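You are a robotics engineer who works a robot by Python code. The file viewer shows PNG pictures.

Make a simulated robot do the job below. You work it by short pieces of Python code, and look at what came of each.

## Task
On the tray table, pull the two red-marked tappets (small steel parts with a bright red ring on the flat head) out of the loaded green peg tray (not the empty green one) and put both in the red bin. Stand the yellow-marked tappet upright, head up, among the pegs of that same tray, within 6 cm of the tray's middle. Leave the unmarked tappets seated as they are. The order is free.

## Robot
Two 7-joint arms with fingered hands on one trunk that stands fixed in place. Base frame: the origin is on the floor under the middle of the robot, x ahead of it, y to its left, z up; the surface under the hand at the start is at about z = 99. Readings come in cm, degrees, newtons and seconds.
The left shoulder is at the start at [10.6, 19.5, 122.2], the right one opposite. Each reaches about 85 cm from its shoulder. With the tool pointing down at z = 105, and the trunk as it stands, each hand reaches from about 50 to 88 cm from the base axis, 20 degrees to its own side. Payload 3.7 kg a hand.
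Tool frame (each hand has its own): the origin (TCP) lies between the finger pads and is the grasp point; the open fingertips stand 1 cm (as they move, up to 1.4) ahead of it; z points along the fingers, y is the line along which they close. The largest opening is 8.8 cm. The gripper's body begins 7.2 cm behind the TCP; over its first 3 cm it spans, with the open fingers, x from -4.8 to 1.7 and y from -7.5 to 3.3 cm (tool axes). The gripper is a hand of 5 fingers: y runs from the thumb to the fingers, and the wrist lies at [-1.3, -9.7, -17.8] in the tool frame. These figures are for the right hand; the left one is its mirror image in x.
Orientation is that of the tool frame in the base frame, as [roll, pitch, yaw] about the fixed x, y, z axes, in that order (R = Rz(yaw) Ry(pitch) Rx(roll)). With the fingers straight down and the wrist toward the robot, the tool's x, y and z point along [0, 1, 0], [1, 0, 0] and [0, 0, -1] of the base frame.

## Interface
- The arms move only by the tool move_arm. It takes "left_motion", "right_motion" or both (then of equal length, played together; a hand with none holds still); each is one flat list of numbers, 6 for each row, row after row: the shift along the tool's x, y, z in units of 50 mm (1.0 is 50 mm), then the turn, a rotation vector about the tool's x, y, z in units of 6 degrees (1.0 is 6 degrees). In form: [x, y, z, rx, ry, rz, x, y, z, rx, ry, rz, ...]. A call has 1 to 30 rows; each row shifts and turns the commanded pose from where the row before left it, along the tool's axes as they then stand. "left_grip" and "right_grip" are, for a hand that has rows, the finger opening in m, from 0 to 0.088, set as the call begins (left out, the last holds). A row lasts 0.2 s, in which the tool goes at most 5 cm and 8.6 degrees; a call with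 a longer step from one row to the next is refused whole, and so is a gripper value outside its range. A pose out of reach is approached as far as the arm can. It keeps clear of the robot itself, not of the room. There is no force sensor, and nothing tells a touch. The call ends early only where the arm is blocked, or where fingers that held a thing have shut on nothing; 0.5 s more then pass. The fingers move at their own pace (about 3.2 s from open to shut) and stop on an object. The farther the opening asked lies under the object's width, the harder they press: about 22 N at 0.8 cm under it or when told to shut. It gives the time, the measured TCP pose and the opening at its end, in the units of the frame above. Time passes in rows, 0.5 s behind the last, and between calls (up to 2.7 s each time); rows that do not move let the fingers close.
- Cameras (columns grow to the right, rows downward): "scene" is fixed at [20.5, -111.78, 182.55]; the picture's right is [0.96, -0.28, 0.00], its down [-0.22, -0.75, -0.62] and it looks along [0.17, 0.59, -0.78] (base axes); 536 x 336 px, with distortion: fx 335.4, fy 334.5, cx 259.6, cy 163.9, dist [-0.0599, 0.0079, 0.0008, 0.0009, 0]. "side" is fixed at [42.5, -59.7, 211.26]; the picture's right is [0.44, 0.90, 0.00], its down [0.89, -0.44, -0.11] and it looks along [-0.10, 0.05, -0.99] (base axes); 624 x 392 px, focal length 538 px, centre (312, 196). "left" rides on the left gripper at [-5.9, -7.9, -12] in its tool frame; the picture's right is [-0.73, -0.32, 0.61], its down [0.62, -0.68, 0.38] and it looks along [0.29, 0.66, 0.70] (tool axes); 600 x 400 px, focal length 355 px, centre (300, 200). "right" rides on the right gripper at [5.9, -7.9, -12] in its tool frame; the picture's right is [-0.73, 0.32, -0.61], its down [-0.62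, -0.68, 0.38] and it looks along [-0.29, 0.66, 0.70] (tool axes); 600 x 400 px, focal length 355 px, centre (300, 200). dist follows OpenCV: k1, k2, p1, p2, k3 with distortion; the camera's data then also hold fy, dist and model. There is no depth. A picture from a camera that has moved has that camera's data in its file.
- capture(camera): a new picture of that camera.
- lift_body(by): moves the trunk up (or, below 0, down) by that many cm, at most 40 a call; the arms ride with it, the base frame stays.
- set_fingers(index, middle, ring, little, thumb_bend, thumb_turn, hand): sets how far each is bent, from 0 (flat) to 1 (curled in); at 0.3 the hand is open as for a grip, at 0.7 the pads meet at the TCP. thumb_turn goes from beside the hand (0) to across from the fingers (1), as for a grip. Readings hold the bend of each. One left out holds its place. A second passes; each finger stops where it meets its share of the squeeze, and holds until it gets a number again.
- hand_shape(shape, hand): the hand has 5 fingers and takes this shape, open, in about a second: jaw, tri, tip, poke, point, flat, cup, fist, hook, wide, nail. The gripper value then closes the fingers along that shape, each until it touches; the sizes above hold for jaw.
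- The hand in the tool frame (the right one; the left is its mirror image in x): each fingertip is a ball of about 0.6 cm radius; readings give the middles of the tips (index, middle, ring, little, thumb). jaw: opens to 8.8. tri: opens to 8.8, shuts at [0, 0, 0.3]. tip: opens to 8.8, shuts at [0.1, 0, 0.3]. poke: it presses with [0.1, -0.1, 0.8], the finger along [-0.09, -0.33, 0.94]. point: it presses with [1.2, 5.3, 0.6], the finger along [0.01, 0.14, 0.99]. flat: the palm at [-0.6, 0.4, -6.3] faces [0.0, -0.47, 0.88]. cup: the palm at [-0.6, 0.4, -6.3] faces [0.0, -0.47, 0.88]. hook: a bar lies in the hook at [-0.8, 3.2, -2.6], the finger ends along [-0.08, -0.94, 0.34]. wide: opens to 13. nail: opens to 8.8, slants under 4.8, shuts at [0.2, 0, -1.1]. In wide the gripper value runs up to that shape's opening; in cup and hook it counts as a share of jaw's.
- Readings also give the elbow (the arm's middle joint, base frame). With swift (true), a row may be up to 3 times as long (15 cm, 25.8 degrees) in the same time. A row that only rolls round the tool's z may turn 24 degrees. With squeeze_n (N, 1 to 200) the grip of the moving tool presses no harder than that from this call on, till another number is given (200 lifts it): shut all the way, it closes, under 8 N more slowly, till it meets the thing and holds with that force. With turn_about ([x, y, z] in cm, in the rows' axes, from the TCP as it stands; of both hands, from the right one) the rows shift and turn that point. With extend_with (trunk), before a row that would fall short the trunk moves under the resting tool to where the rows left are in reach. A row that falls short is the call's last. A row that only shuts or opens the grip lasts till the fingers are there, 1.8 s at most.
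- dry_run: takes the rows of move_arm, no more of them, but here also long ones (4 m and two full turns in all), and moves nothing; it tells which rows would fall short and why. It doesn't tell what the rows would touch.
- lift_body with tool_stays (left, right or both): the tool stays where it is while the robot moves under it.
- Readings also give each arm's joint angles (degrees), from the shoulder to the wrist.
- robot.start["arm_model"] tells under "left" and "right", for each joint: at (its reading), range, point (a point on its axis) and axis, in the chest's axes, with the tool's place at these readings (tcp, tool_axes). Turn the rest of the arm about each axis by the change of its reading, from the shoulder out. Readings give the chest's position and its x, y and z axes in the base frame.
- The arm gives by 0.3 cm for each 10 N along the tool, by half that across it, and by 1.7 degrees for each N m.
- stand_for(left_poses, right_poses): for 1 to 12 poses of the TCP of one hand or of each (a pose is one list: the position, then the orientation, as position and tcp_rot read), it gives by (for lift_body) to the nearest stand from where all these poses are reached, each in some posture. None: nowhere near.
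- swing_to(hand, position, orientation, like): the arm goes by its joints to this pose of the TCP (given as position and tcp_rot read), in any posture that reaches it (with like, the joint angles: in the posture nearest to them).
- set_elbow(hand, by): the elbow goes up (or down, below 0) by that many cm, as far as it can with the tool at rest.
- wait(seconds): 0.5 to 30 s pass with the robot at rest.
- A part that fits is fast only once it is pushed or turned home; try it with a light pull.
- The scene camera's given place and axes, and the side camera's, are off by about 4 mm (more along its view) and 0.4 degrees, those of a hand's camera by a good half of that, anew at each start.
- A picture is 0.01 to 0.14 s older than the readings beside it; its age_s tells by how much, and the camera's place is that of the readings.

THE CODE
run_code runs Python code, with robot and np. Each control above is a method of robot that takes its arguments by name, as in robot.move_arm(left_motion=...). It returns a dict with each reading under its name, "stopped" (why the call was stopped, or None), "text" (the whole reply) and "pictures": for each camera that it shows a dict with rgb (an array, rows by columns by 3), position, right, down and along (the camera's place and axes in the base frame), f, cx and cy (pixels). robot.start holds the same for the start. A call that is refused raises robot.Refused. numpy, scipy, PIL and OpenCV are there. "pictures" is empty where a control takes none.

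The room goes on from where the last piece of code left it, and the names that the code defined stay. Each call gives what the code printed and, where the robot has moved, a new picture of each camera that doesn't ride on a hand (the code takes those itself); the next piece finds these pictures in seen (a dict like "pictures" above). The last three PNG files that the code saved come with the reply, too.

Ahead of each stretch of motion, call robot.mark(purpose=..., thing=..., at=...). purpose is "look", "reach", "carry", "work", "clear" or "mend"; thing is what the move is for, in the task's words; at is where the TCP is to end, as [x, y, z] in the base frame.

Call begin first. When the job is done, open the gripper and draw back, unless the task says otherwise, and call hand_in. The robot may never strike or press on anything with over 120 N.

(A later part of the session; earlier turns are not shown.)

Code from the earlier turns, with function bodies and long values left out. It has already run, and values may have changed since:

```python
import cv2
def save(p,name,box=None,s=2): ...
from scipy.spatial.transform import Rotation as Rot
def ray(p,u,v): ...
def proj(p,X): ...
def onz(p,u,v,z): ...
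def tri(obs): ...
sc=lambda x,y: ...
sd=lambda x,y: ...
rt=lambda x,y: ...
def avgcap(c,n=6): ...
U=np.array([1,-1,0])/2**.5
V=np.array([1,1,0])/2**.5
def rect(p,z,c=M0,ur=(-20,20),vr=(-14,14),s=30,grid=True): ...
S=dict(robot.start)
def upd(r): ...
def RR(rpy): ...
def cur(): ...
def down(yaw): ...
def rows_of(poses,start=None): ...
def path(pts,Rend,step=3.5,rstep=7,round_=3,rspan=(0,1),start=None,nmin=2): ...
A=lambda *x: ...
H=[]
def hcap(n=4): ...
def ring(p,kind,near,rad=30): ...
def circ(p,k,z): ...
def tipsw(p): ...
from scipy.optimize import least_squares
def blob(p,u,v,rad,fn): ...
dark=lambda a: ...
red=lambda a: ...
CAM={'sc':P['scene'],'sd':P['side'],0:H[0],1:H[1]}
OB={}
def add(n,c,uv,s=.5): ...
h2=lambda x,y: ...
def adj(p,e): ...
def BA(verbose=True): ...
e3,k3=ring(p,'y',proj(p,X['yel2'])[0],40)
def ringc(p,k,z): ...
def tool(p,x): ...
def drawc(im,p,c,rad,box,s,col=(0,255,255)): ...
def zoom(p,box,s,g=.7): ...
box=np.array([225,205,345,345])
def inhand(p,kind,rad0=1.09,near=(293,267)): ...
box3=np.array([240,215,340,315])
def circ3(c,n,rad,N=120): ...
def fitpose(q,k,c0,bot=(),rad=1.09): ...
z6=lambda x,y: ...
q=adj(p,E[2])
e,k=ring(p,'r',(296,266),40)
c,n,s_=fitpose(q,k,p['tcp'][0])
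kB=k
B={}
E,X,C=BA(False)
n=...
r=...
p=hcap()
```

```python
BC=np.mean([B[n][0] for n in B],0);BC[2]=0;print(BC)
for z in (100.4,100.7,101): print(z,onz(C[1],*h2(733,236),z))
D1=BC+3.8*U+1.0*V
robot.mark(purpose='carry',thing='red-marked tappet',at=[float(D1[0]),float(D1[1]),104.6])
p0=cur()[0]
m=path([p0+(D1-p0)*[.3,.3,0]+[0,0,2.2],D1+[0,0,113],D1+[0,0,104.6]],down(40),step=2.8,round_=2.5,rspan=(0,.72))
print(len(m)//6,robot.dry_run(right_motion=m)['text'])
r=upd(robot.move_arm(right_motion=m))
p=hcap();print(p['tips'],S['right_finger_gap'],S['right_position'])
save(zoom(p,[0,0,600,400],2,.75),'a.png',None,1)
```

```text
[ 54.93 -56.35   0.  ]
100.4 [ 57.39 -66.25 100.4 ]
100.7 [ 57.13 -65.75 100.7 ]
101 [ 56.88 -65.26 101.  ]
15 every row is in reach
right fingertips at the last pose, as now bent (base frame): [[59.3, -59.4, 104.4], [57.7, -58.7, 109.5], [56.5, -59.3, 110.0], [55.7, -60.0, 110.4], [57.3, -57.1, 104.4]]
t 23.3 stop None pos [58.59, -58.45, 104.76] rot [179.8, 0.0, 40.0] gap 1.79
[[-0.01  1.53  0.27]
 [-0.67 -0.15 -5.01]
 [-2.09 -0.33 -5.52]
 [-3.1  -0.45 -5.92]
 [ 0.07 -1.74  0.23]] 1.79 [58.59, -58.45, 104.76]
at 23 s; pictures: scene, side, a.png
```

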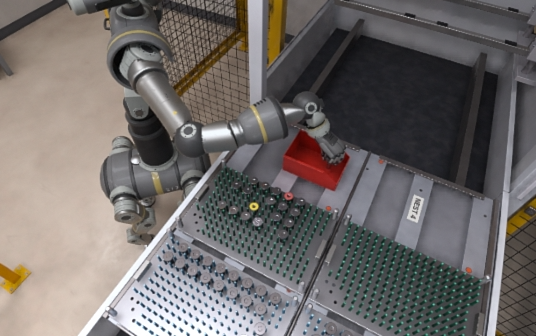

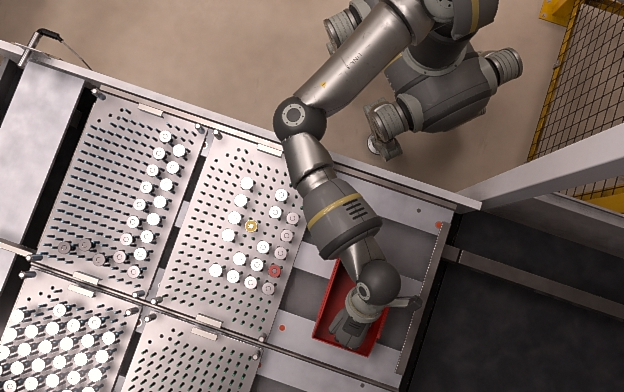

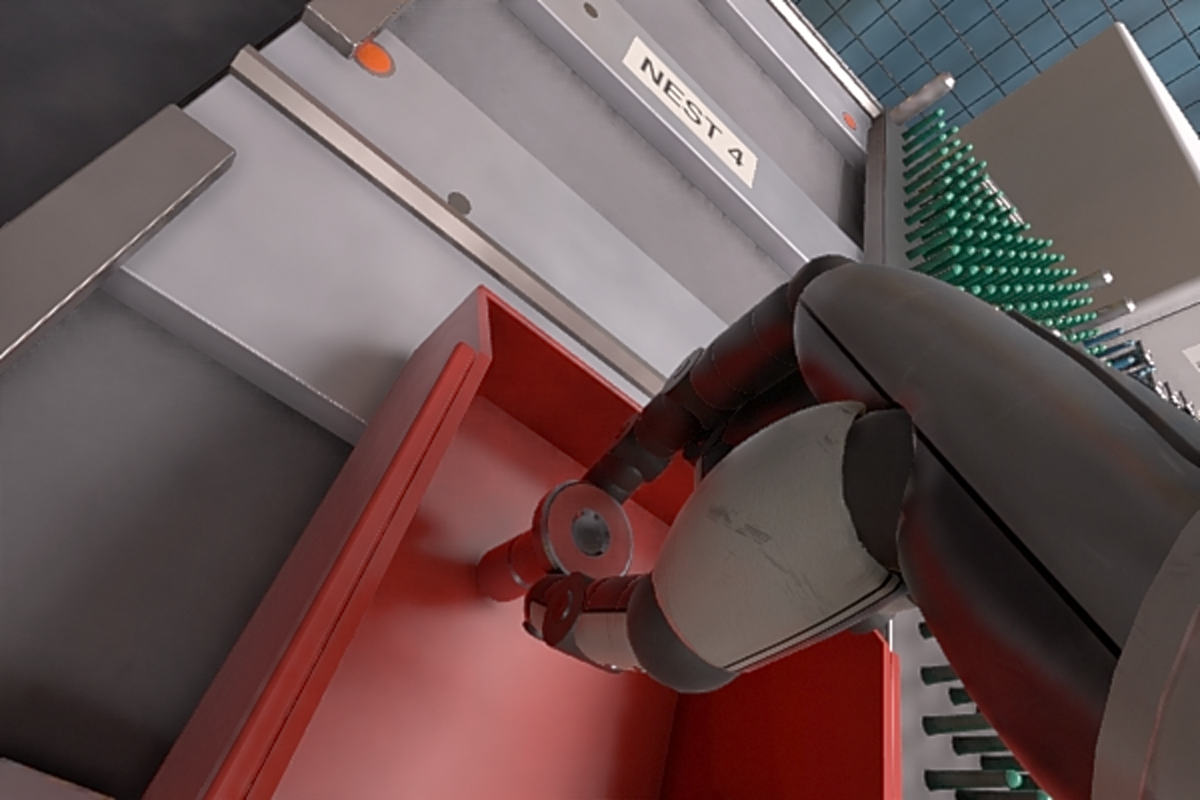

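```python
robot.mark(purpose='clear',thing='red-marked tappet',at=[58.6,-58.45,104.45])
r=upd(robot.move_arm(right_motion=[0,0,0.05,0,0,0]+[0]*12,right_grip=0.034))
p=hcap();print(p['tips'],S['right_finger_gap'],S['right_position']);save(zoom(p,[0,0,600,400],2,.75),'b.png',None,1)
assert S['right_finger_gap']>3.0
G=A(42.0,-67.32,105.72)
robot.mark(purpose='reach',thing='second red-marked tappet',at=[float(x) for x in G])
p0=cur()[0]
m=path([A(p0[0],p0[1],111.5),A(G[0],G[1],111),G],down(0),step=2.8,round_=2,rspan=(.18,.8))
print(len(m)//6,robot.dry_run(right_motion=m)['text'])
r=upd(robot.move_arm(right_motion=m))
p=hcap();print(p['tips'],S['right_finger_gap'],S['right_position'])
q=adj(p,E[2]);e,k=ring(p,'r',(296,266),40);c,n,s_=fitpose(q,k,p['tcp'][0],rad=1.12);print(c,n,tool(p,c),e,circ(q,k,105.93))
save(p,'a.png',None,2)
```

```text
t 24.4 stop None pos [58.43, -58.43, 104.44] rot [179.7, 0.0, 40.0] gap 2.87
[[-0.02  2.25  0.34]
 [-0.62 -0.31 -4.67]
 [-2.09 -0.58 -5.44]
 [-3.1  -0.61 -5.85]
 [ 0.08 -2.41  0.25]] 2.87 [58.43, -58.43, 104.44]
Traceback (most recent call last):
  File "code23", line 5, in <module>
    assert S['right_finger_gap']>3.0
           ^^^^^^^^^^^^^^^^^^^^^^^^^
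AssertionError
at 24 s; pictures: scene, side, b.png
```

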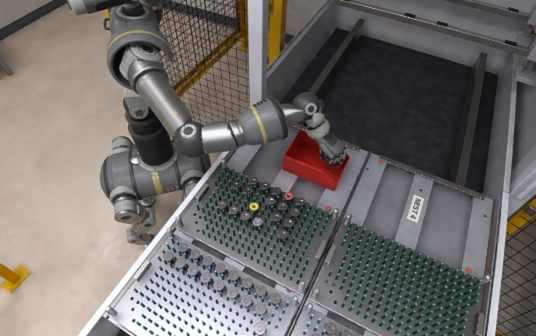

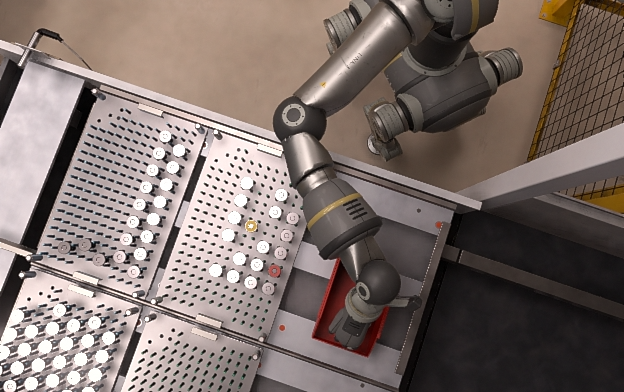

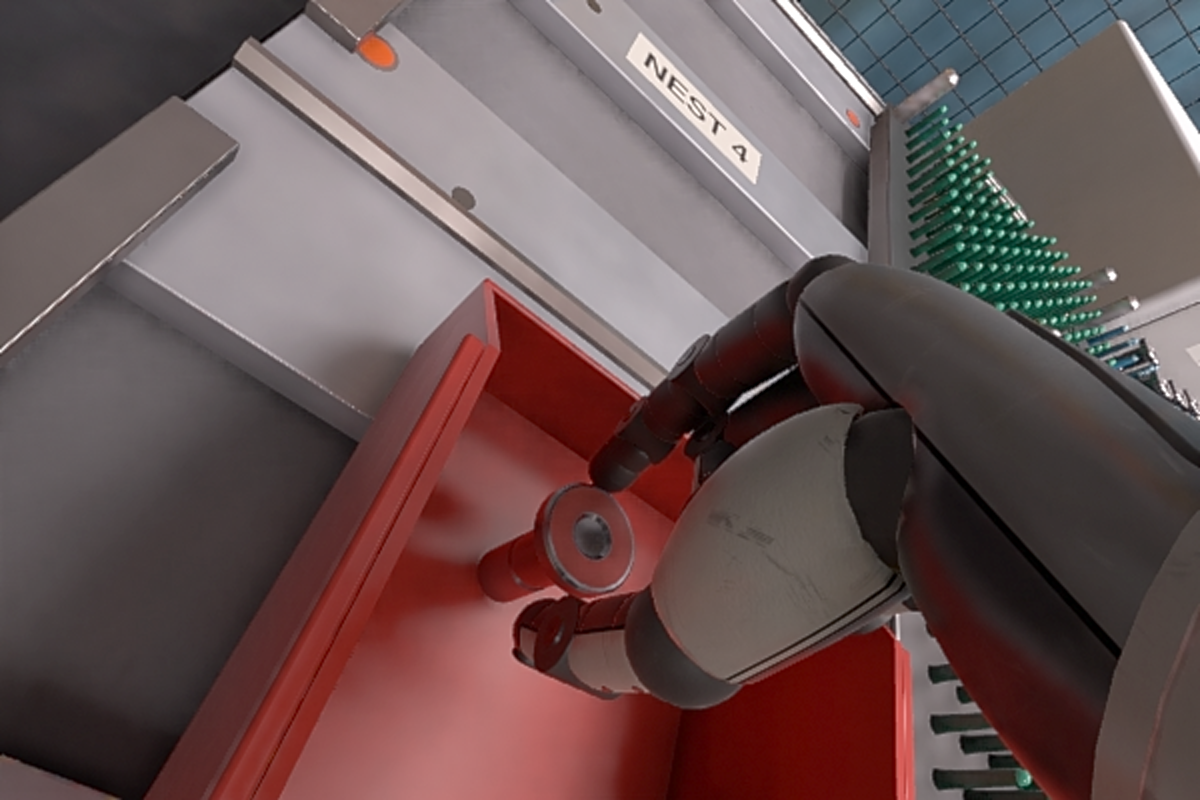

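```python
G=A(42.0,-67.32,105.72)
robot.mark(purpose='reach',thing='second red-marked tappet',at=[float(x) for x in G])
p0=cur()[0]
m=path([A(p0[0],p0[1],111.5),A(G[0],G[1],111),G],down(0),step=2.6,round_=2,rspan=(.18,.8))
t=robot.dry_run(right_motion=m)['text'];print(len(m)//6,t);assert 'every row' in t
r=upd(robot.move_arm(right_motion=m))
p=hcap();print(p['tips'],S['right_finger_gap'],S['right_position'])
save(p,'a.png',None,2)
q=adj(p,E[2]);e,k=ring(p,'r',(296,266),40);c,n,s_=fitpose(q,k,p['tcp'][0],rad=1.12);print(c,n,tool(p,c),e,circ(q,k,105.93))
```

```text
14 every row is in reach
right fingertips at the last pose, as now bent (base frame): [[42.0, -69.4, 105.3], [41.3, -66.9, 110.4], [39.9, -66.6, 111.1], [38.9, -66.6, 111.5], [42.0, -64.8, 105.4]]
t 27.7 stop None pos [41.98, -67.21, 105.68] rot [179.9, 0.1, 0.0] gap 3.12
[[ 0.    2.32  0.4 ]
 [-0.66 -0.39 -4.02]
 [-2.11 -0.58 -4.68]
 [-3.12 -0.6  -5.17]
 [ 0.08 -2.41  0.25]] 3.12 [41.98, -67.21, 105.68]
[ 42.03 -67.19 106.11] [-0.01 -0.01  1.  ] [ 0.05 -0.02 -0.43] ((295.3728942871094, 264.9359436035156), (39.10127639770508, 52.87639236450195), 156.74330139160156) (array([ 41.95, -67.31]), np.float64(1.1328405983665426))
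at 28 s; pictures: scene, side, a.png
```

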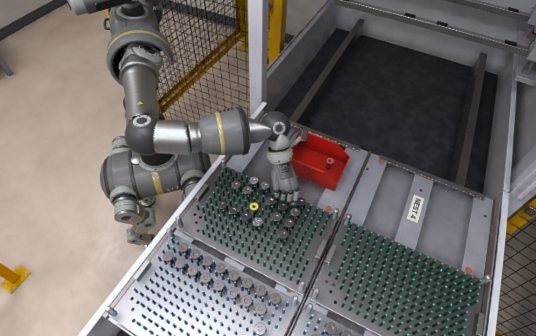

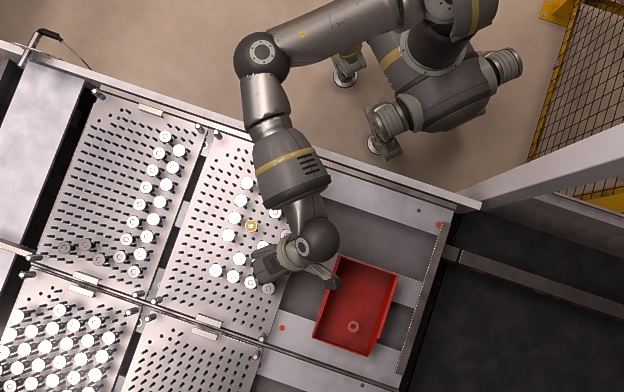

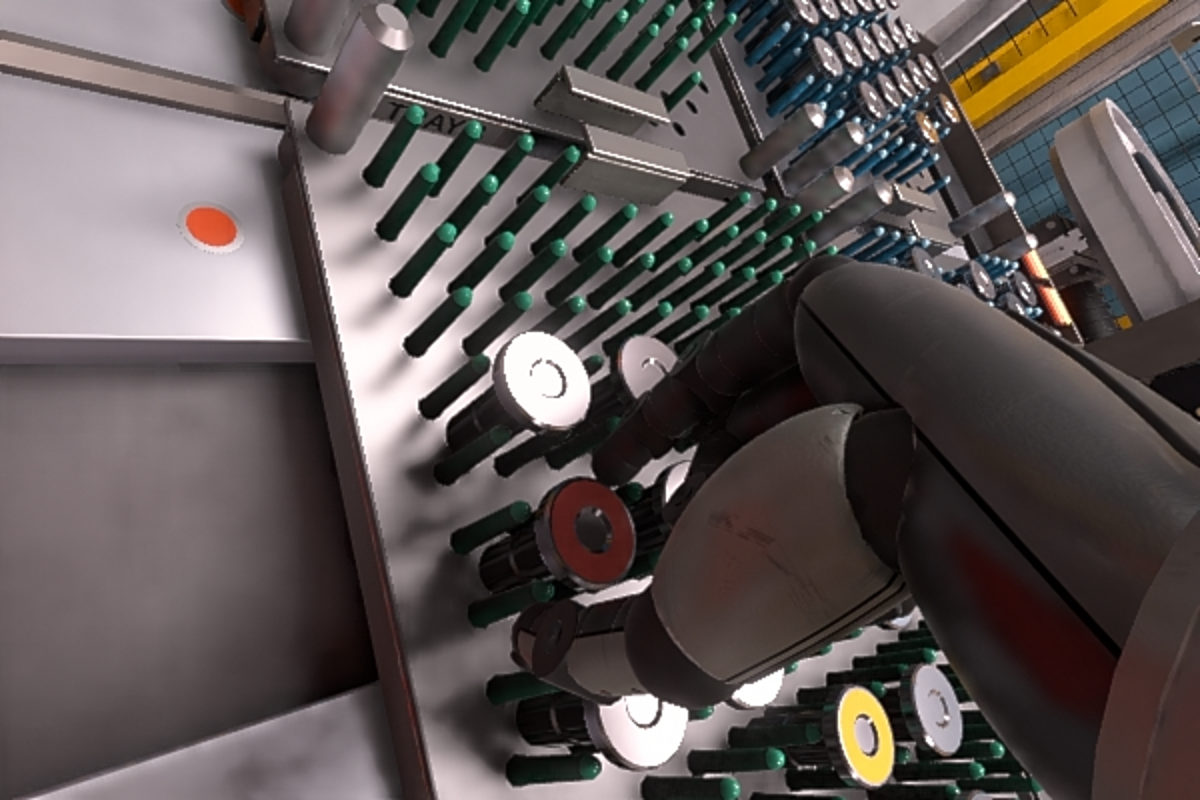

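```python
robot.mark(purpose='work',thing='second red-marked tappet',at=[42.0,-67.3,111.5])
r=upd(robot.move_arm(right_motion=[0,0,-0.015,0,0,0]+[0]*18,right_grip=0.0,squeeze_n=9))
if 1.3<r['right_finger_gap']<2.7:
    p0=cur()[0]
    r=upd(robot.move_arm(right_motion=path([A(p0[0],p0[1],111.5)],cur()[1],step=1.5)))
p=hcap();print(p['tips'],S['right_finger_gap'],S['right_position'])
save(p,'a.png',None,2)
q=adj(p,E[2]);e,k=ring(p,'r',(296,266),40);c,n,s_=fitpose(q,k,p['tcp'][0],rad=1.12);print(c,n,tool(p,c),e)
```

```text
t 29.6 stop None pos [41.73, -67.33, 105.91] rot [179.8, 0.0, -0.3] gap 1.38
t 31.0 stop stopped in row 6 (right hand): the held thing left the tool; the commanded pose is now the measured one pos [41.93, -67.27, 111.0] rot [179.9, 0.1, -0.1] gap 0.0
[[ 0.12  0.45  0.25]
 [-0.79 -0.3  -4.03]
 [-2.09 -0.6  -4.61]
 [-3.13 -0.66 -5.16]
 [ 0.07 -0.53  0.31]] 0.0 [41.93, -67.27, 111.0]
[ 43.84 -64.3  114.68] [0.31 0.95 0.  ] [ 1.9  -2.97 -3.69] ((289.74530029296875, 278.5679626464844), (47.24050521850586, 74.46199798583984), 132.68138122558594)
at 31 s; pictures: scene, side, a.png
```

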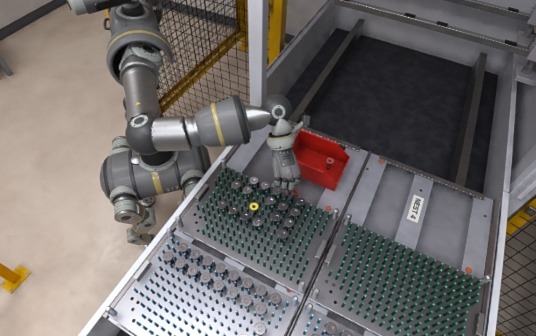

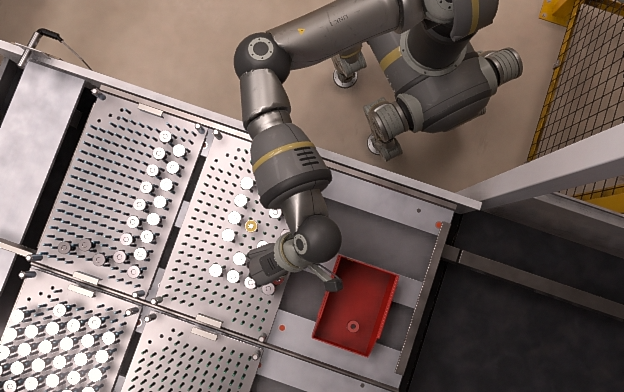

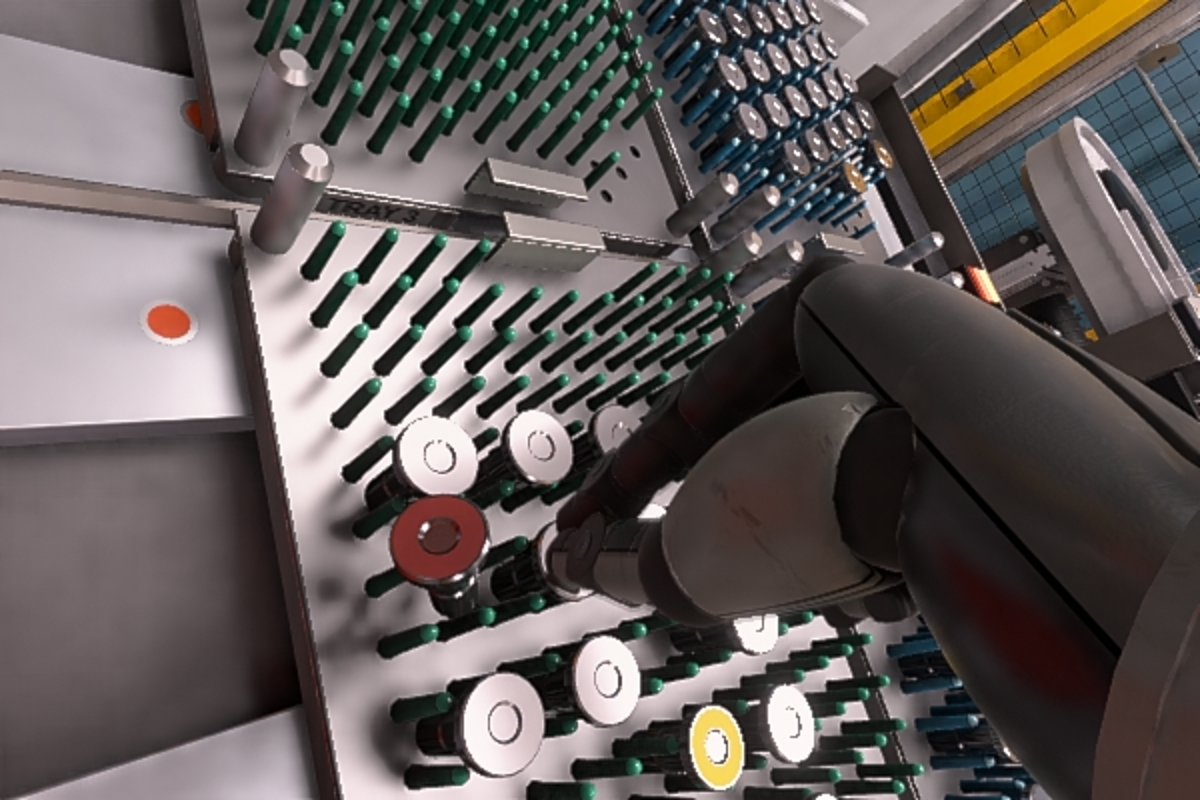

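```python
p=hcap();print(S['t'],p['tips'],S['right_finger_gap'],S['right_position'])
P3={c:avgcap(c) for c in ['scene','side']}
save(p,'a.png',None,2)
save(zoom(p,[130,190,310,370],6),'b.png',None,1)
save(P3['scene'],'c.png',(240,150,340,250),10)
```

```text
31.0 [[ 0.12  0.45  0.25]
 [-0.79 -0.3  -4.03]
 [-2.09 -0.6  -4.61]
 [-3.13 -0.66 -5.16]
 [ 0.07 -0.53  0.31]] 0.0 [41.93, -67.27, 111.0]
at 31 s; pictures: a.png, b.png, c.png
```

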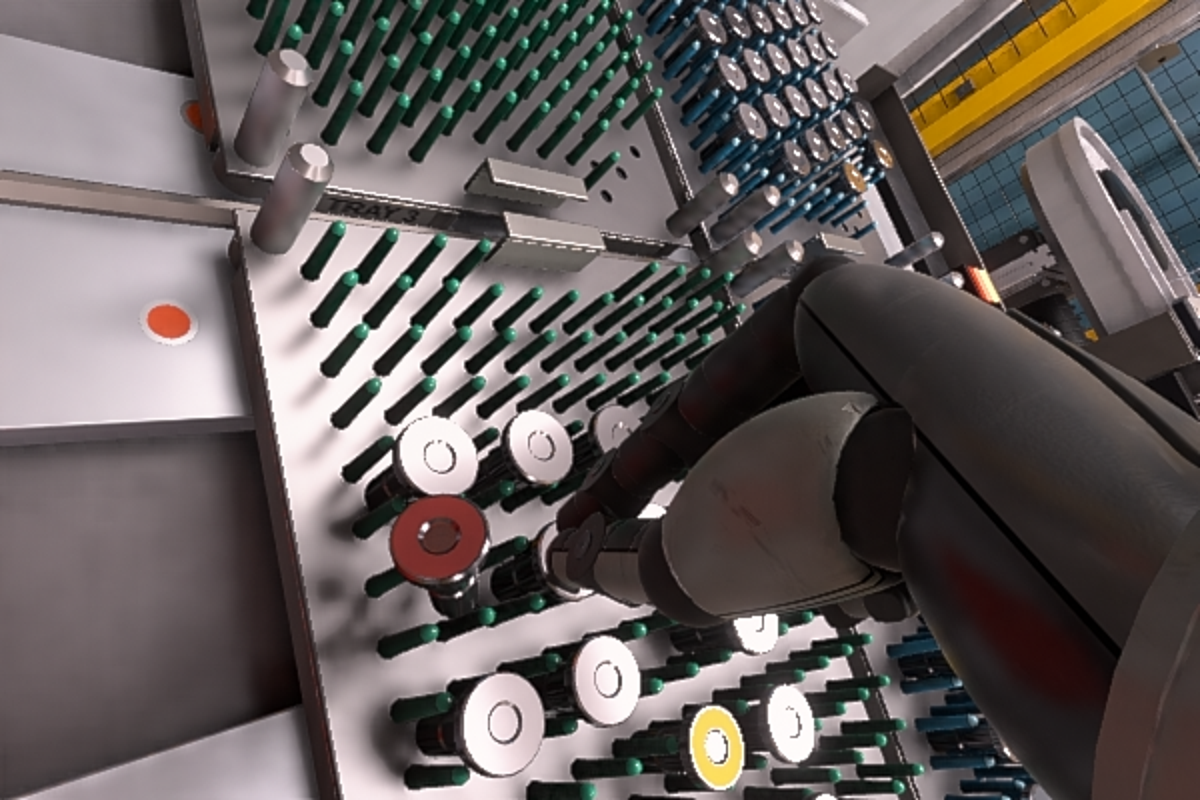

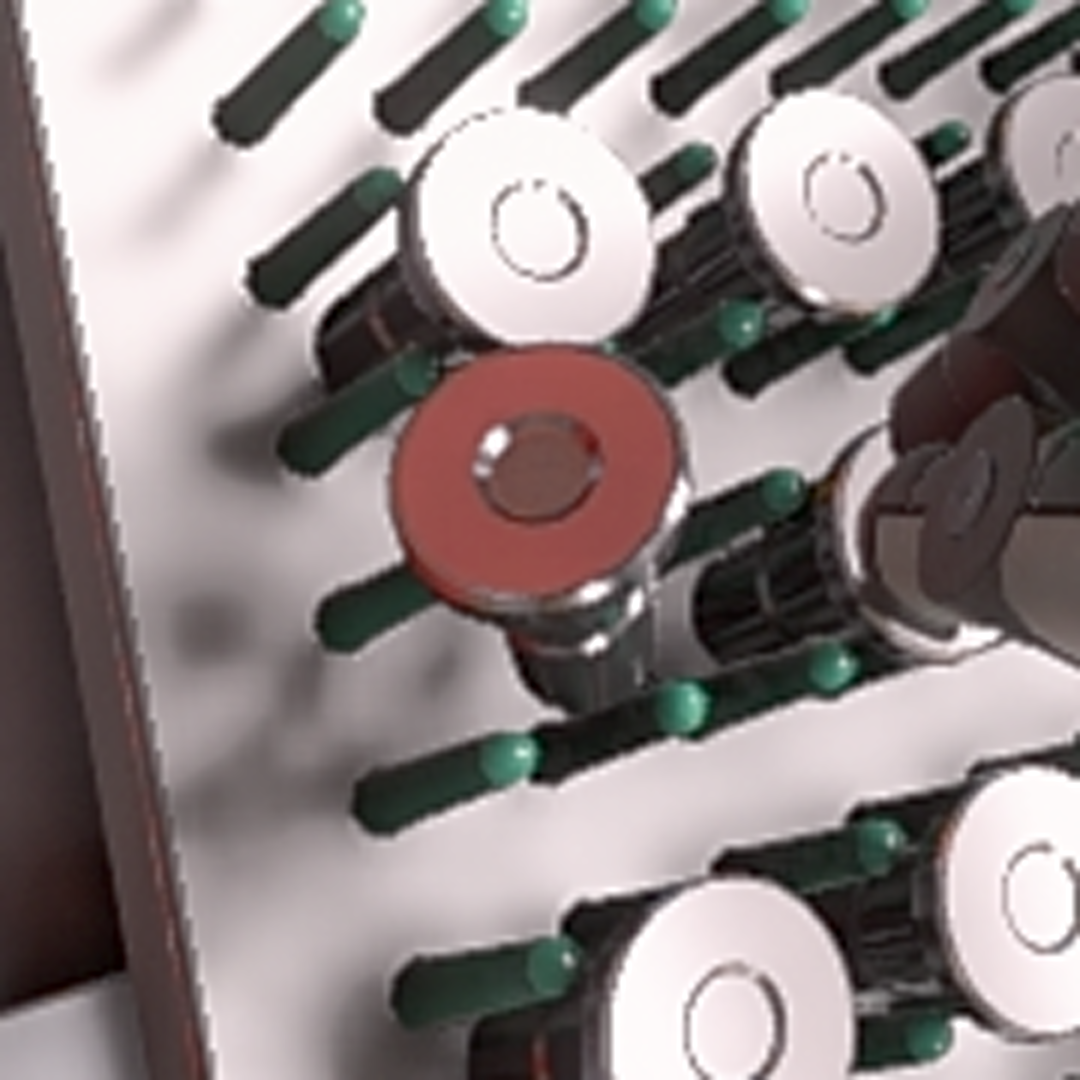

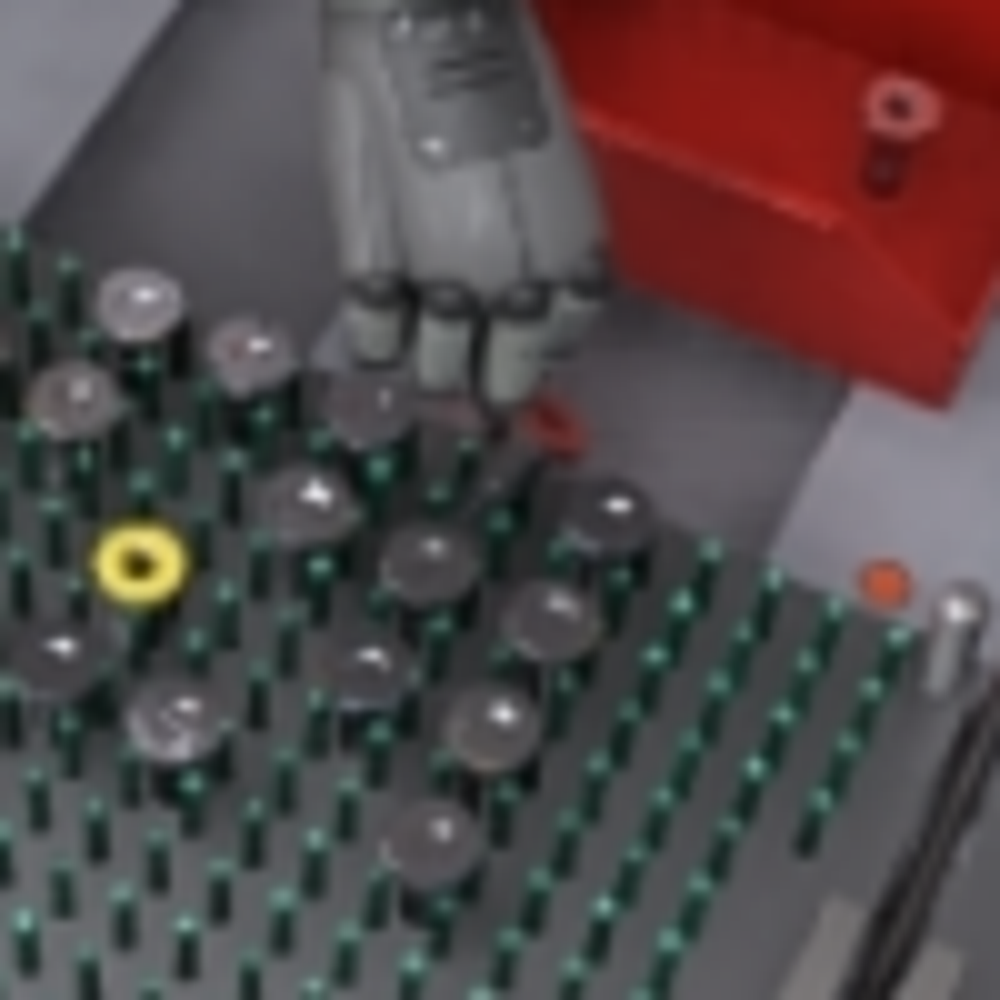

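```python
q=adj(p,E[2]);pL=p
for n_,c_ in [('t5',(439,456)),('t8',(541,446)),('t3',(504,722)),('t6',(609,679))]: print(n_,onz(q,*h2(*c_),105.93),X[n_])
e,k=ring(p,'r',(219,269),30);kL=k
print(tri([(q,*e[0]),(C['sc'],240+55.3-.5,150+42.8-.5)]))
z7=lambda x,y:(130+x/6-.5,190+y/6-.5)
D=np.array([ray(q,u,v)[1] for u,v in k[::8]]);o=q['position']
sides=np.array([ray(q,*z7(*a))[1] for a in [(506,632),(517,670),(652,590),(658,660)]])
Db=np.array([ray(q,*z7(*a))[1] for a in [(530,692),(555,709),(580,714)]])
def f(x):
    n=np.r_[x[3:5],1];n/=np.linalg.norm(n);c=x[:3]
    h=o+D*((c-o)@n/(D@n))[:,None];r=np.linalg.norm(h-c,axis=1)-1.12
    w=np.cross(sides,n);w/=np.linalg.norm(w,axis=1)[:,None]
    cb=c-3.7*n;h=o+Db*((cb-o)@n/(Db@n))[:,None]
    return np.r_[r,2*(np.abs(w@(c-o))-.7),2*(np.linalg.norm(h-cb,axis=1)-.7),.15*(proj(C['sc'],c)[0]-[294.8,192.3])]
s=least_squares(f,[43.5,-67.3,106.8,.6,0]);cL=s.x[:3];nL=np.r_[s.x[3:],1];nL/=np.linalg.norm(nL)
print(cL,nL,np.degrees(np.arccos(nL[2])),np.degrees(np.arctan2(nL[1],nL[0])),cL-3.7*nL,s.fun[-9:])
bx=np.array([130,190,310,370]);im=zoom(p,bx,6)
for d,rad in [(0,1.2),(.5,1.2),(3.7,.7)]:
    uv=proj(q,circ3(cL-d*nL,nL,rad));cv2.polylines(im,[(((uv+.5)-bx[:2])*6).round().astype(np.int32)],True,(0,255,255),1,cv2.LINE_AA)
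for a in (-2.7,-.9,.9,2.7):
    for b in (-2.7,-.9,.9):
        for z in (104.7,102.1): drawc(im,q,A(42.0,-67.28,z)+a*U+b*V,.25,bx,6,(255,0,0) if z>104 else (255,255,0))
save(im,'a.png',None,1);print(S['text'] if 'text' in S else '')
```

```text
t5 [ 44.59 -69.65 105.93] [ 44.59 -69.78 105.87]
t8 [ 42.02 -72.18 105.93] [ 41.99 -72.32 105.91]
t3 [ 39.48 -64.55 105.93] [ 39.45 -64.69 105.96]
t6 [ 36.88 -67.12 105.93] [ 36.92 -67.25 105.96]
(array([ 43.73, -67.23, 106.76]), [0.08, 0.08])
[ 43.8  -66.99 107.25] [0.56 0.1  0.82] 35.06342690692786 10.430192450750983 [ 41.71 -67.37 104.22] [-0.1  -0.05  0.05 -0.13 -0.01  0.03  0.08 -0.04 -0.27]
taken
at 31 s; pictures: a.png
```

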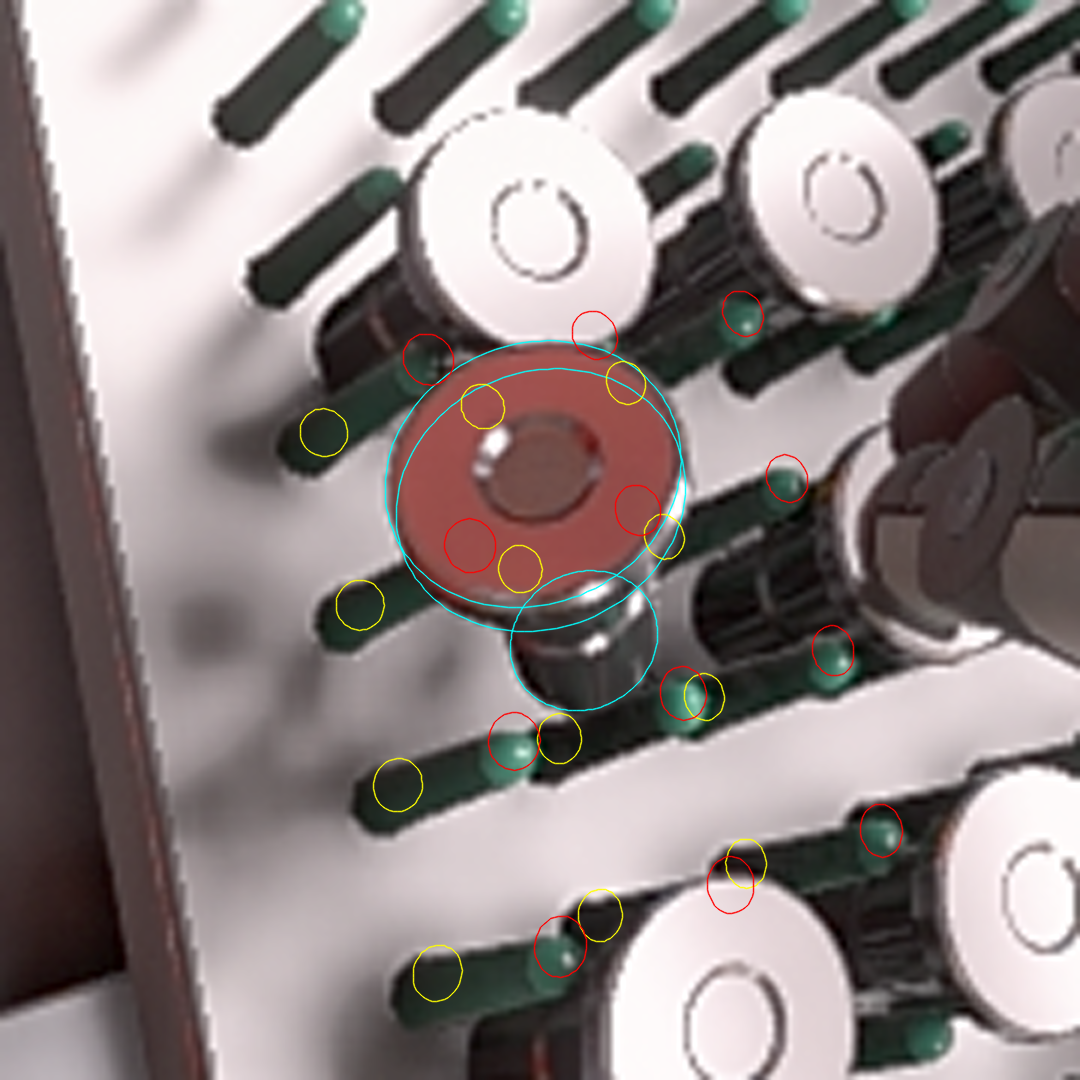

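```python
robot.mark(purpose='mend',thing='second red-marked tappet',at=[43.8,-67.1,106.9])
r=upd(robot.hand_shape(shape='tri',hand='right'));print(S['right_fingertips'],S['right_bend'],S['right_joint angles'])
p=hcap();e,k=ring(p,'r',(219,269),30);print(e)
cT=A(43.78,-67.15,107.05)
def Rg(tilt,spin,az=7):
    ax=A(-np.sin(np.radians(az)),np.cos(np.radians(az)),0)
    return Rot.from_rotvec(ax*tilt,degrees=True)*down(spin)
for tilt,spin in [(35,-25),(30,-20),(25,-25),(25,-15),(20,-20),(35,0)]:
    R=Rg(tilt,spin);G=cT-.12*nL
    pre=G+3*nL
    t=robot.dry_run(right_motion=rows_of([(pre,R),(G,R)]))['text']
    print(tilt,spin,t.split('\n')[0][:200]);print('  idx',G+R.apply([.6,2.3,.3]),'mid',G+R.apply([-.8,2.3,.3]),'th',G+R.apply([0,-2.4,.2]),'cam',G+R.apply([5.9,-7.9,-12]))
save(p,'a.png',None,2)
```

```text
t 32.3 stop None pos [41.93, -67.28, 111.03] rot [179.9, 0.1, -0.1] gap 8.11
[[0.57, 4.54, 0.39], [-0.66, 4.79, 0.38], [-2.09, -0.6, -4.61], [-2.98, -0.71, -5.18], [-0.11, -4.82, 0.17]] [0.33, 0.32, 0.95, 0.97, 0.35, 0.98] [64.5, 96.9, -46.6, 91.6, -122.8, 93.6, -96.9]
((218.1352081298828, 268.2589111328125), (40.711429595947266, 48.603397369384766), 63.718807220458984)
35 -25 every row is in reach
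  idx [ 43.24 -69.51 107.11] mid [ 42.18 -68.89 107.79] th [ 44.38 -65.03 106.06] cam [ 57.58 -61.86 111.51]
30 -20 every row is in reach
  idx [ 43.41 -69.54 106.95] mid [ 42.26 -69.04 107.57] th [ 44.29 -64.94 106.23] cam [ 56.74 -61.17 112.92]
25 -25 every row is in reach
  idx [ 43.22 -69.51 106.98] mid [ 42.07 -68.9  107.48] th [ 44.52 -65.01 106.23] cam [ 56.58 -61.98 113.94]
25 -15 every row is in reach
  idx [ 43.6  -69.55 106.81] mid [ 42.37 -69.17 107.36] th [ 44.17 -64.86 106.39] cam [ 55.71 -60.54 114.26]
20 -20 every row is in reach
  idx [ 43.42 -69.54 106.84] mid [ 42.18 -69.05 107.27] th [ 44.4  -64.92 106.39] cam [ 55.5  -61.32 115.2 ]
35 0 every row is in reach
  idx [ 44.08 -69.49 106.53] mid [ 42.93 -69.46 107.32] th [ 43.55 -64.78 106.62] cam [ 55.22 -58.57 112.87]
at 32 s; pictures: scene, side, a.png
```

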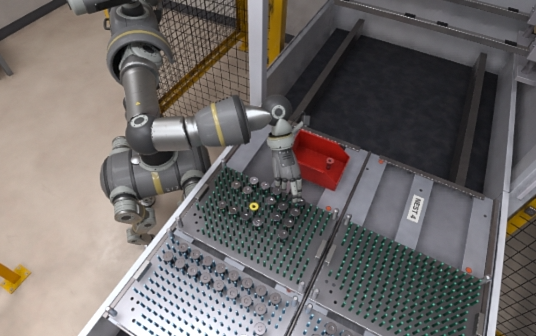

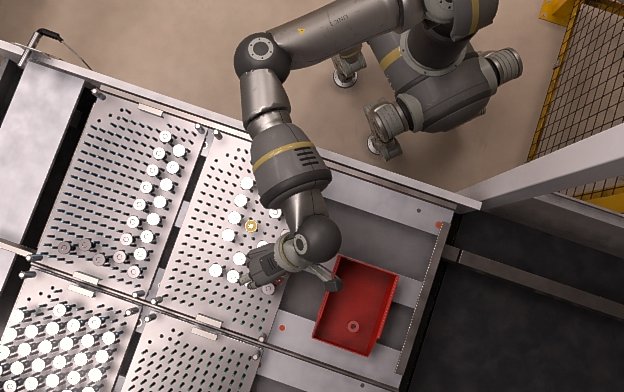

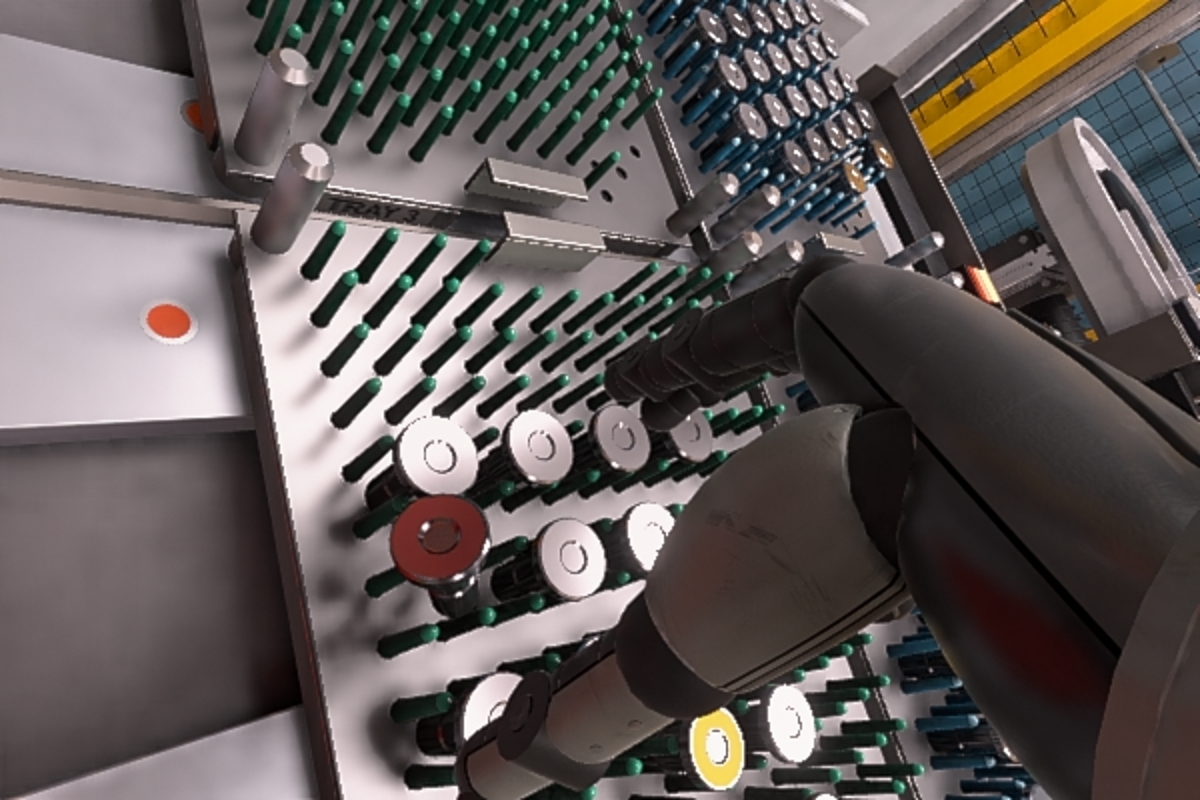

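```python
RG=Rg(33,-22)
pre=cT+1.7*nL
r=upd(robot.move_arm(right_motion=path([A(44.3,-67.1,110.2),pre],RG,step=1.2,rstep=6.5,round_=1),right_grip=0.037))
p=hcap();print(p['tips'],S['right_finger_gap'],S['right_position'],S['right_joint angles'])
q=adj(p,E[2]);u0=proj(q,cT)[0];print(u0)
save(p,'a.png',None,2)
e,k=ring(p,'r',u0,36);c,n,s_=fitpose(q,k,cT,rad=1.12);print(c,n,tool(p,c),e)
bx=np.array([u0[0]-70,u0[1]-60,u0[0]+60,u0[1]+70]).astype(int);im=zoom(p,bx,8)
for d,rad in [(0,1.2),(.5,1.2),(3.7,.7)]:
    uv=proj(q,circ3(cT-d*nL,nL,rad));cv2.polylines(im,[(((uv+.5)-bx[:2])*8).round().astype(np.int32)],True,(0,255,255),1,cv2.LINE_AA)
save(im,'b.png',None,1)
```

```text
t 34.7 stop None pos [44.84, -66.98, 108.52] rot [162.4, 28.5, -26.3] gap 3.69
[[ 0.71  2.42  0.36]
 [-0.65  2.37  0.25]
 [-2.09 -0.6  -4.61]
 [-3.08 -0.65 -5.08]
 [ 0.02 -2.52  0.27]] 3.69 [44.84, -66.98, 108.52] [117.9, 65.5, -119.8, 59.3, -126.8, 115.0, -95.7]
[273.56 274.1 ]
[ 43.18 -67.35 106.77] [0.89 0.45 0.  ] [-0.33  0.35  2.39] ((273.5876159667969, 275.3499450683594), (40.98628234863281, 47.1589241027832), 165.04176330566406)
at 35 s; pictures: scene, side, a.png, b.png
```

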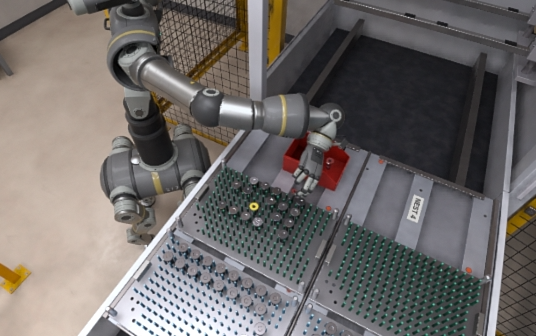

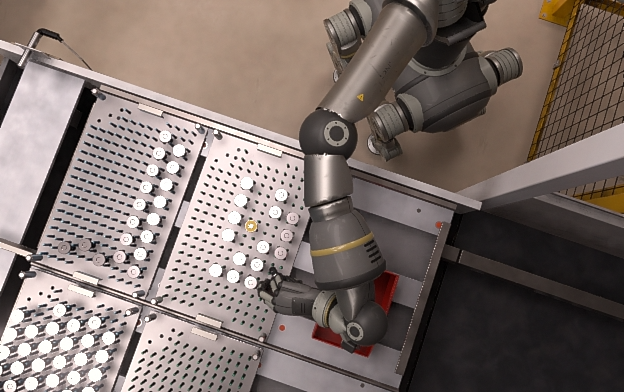

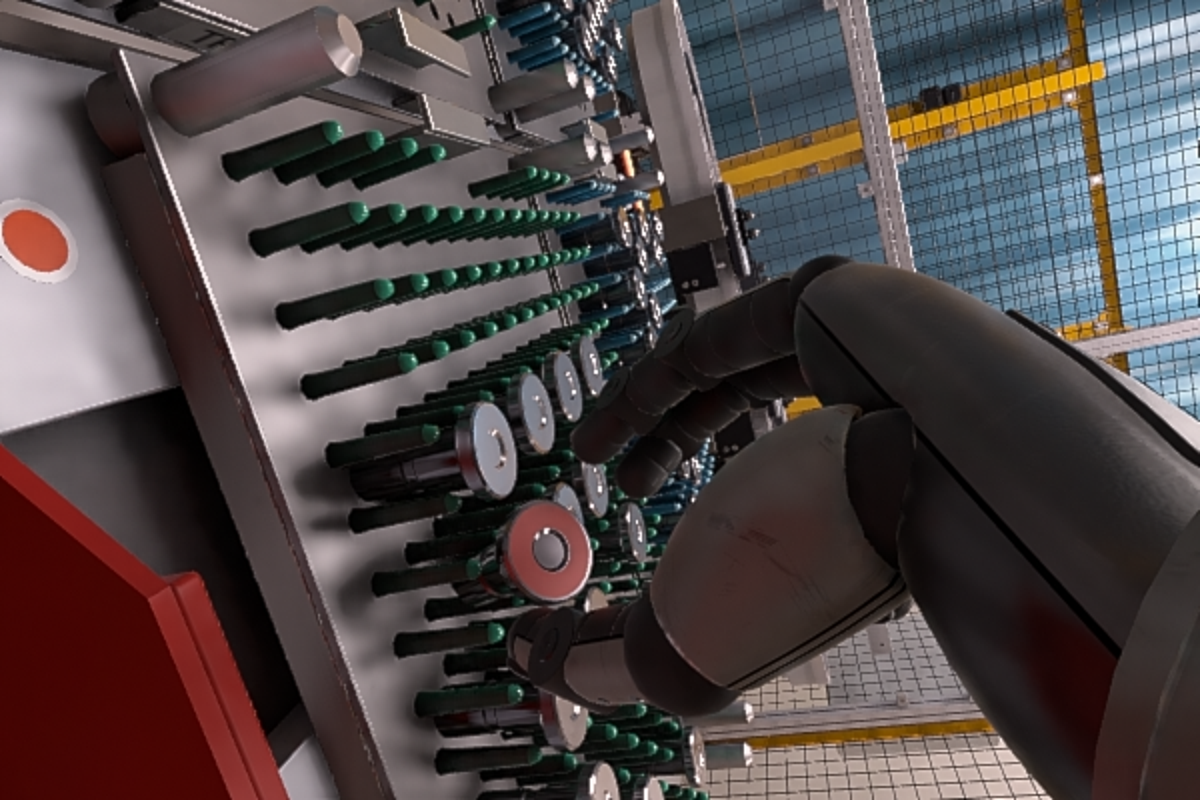

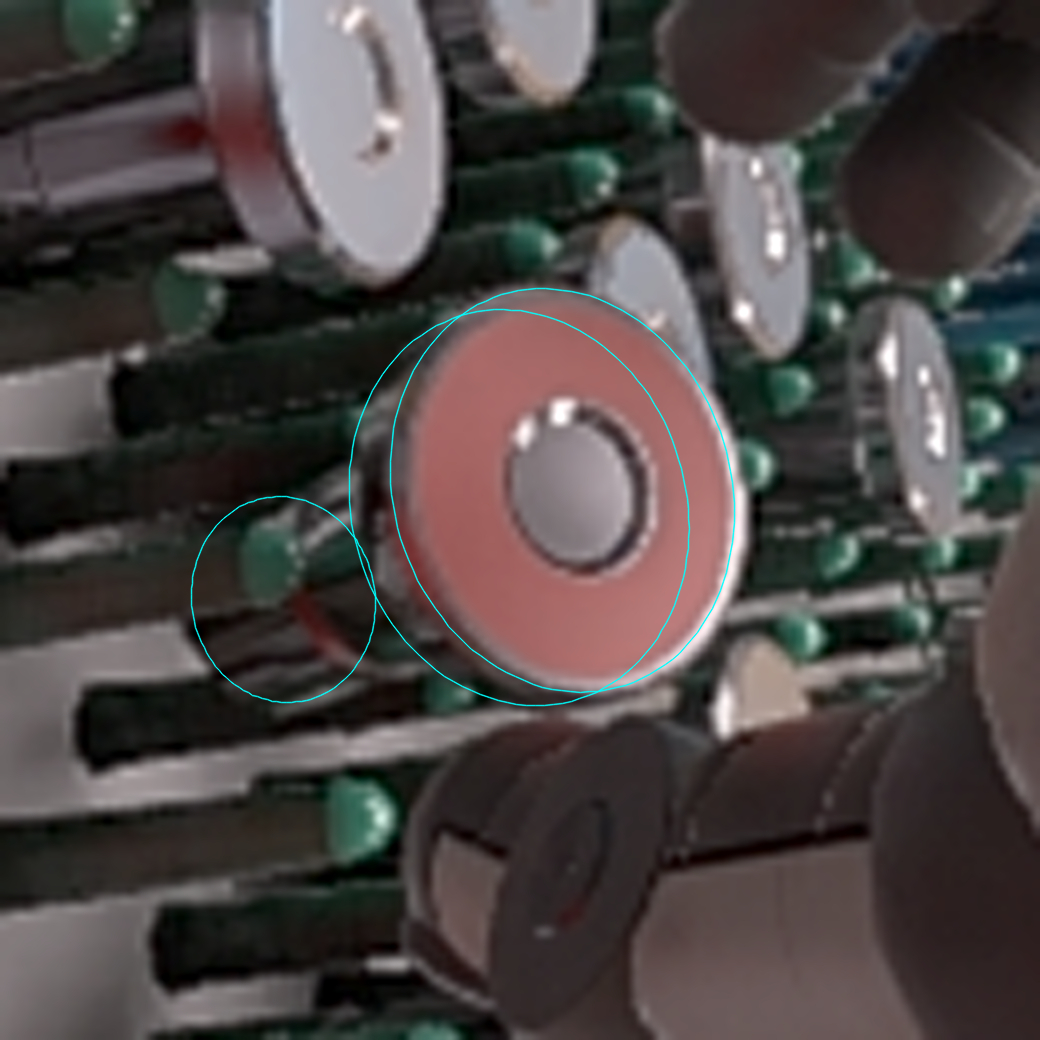

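```python
c2=(bx[0]+579/8-.5,bx[1]+487/8-.5)
cT2,res=tri([(q,*c2),(adj(pL,E[2]),*z7(538,467))]);print(cT2,res)
cT=(cT2+A(43.78,-67.13,107.15))/2
G=cT-.12*nL
robot.mark(purpose='mend',thing='second red-marked tappet',at=[float(x) for x in G])
m=path([G],cur()[1],step=1);t=robot.dry_run(right_motion=m)['text'];print(G,t);assert 'every row' in t
r=upd(robot.move_arm(right_motion=m))
p=hcap();e,k=ring(p,'r',(296,266),36);print(e,S['right_position']);save(zoom(p,box,7),'a.png',None,1)
if np.hypot(e[0][0]-295.5,e[0][1]-267)<6:
    r=upd(robot.move_arm(right_motion=[0]*24,right_grip=0.0,squeeze_n=6))
    p=hcap();print(p['tips'],S['right_finger_gap'],S['right_position']);e,k=ring(p,'r',(296,266),36);print(e)
    save(zoom(p,box,7),'b.png',None,1)
```

```text
[ 43.73 -67.13 107.09] [0.02, 0.02]
[ 43.69 -67.14 107.02] every row is in reach
right fingertips at the last pose, as now bent (base frame): [[43.3, -69.6, 107.0], [42.2, -69.1, 107.6], [44.6, -65.5, 111.7], [44.1, -64.9, 112.5], [44.2, -64.9, 106.0]]
t 35.8 stop None pos [43.57, -67.02, 106.92] rot [162.4, 28.4, -26.3] gap 3.66
((295.4971923828125, 263.7928771972656), (42.07756805419922, 51.410926818847656), 160.08798217773438) [43.57, -67.02, 106.92]
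t 38.1 stop None pos [43.59, -67.0, 106.92] rot [162.6, 28.4, -26.2] gap 1.66
[[ 0.7   1.39  0.33]
 [-0.71  1.44  0.36]
 [-2.11 -0.53 -5.32]
 [-3.1  -0.56 -5.68]
 [ 0.   -1.8   0.3 ]] 1.66 [43.59, -67.0, 106.92]
((295.75238037109375, 264.70361328125), (43.64808654785156, 50.000633239746094), 158.28741455078125)
at 38 s; pictures: scene, side, a.png, b.png
```

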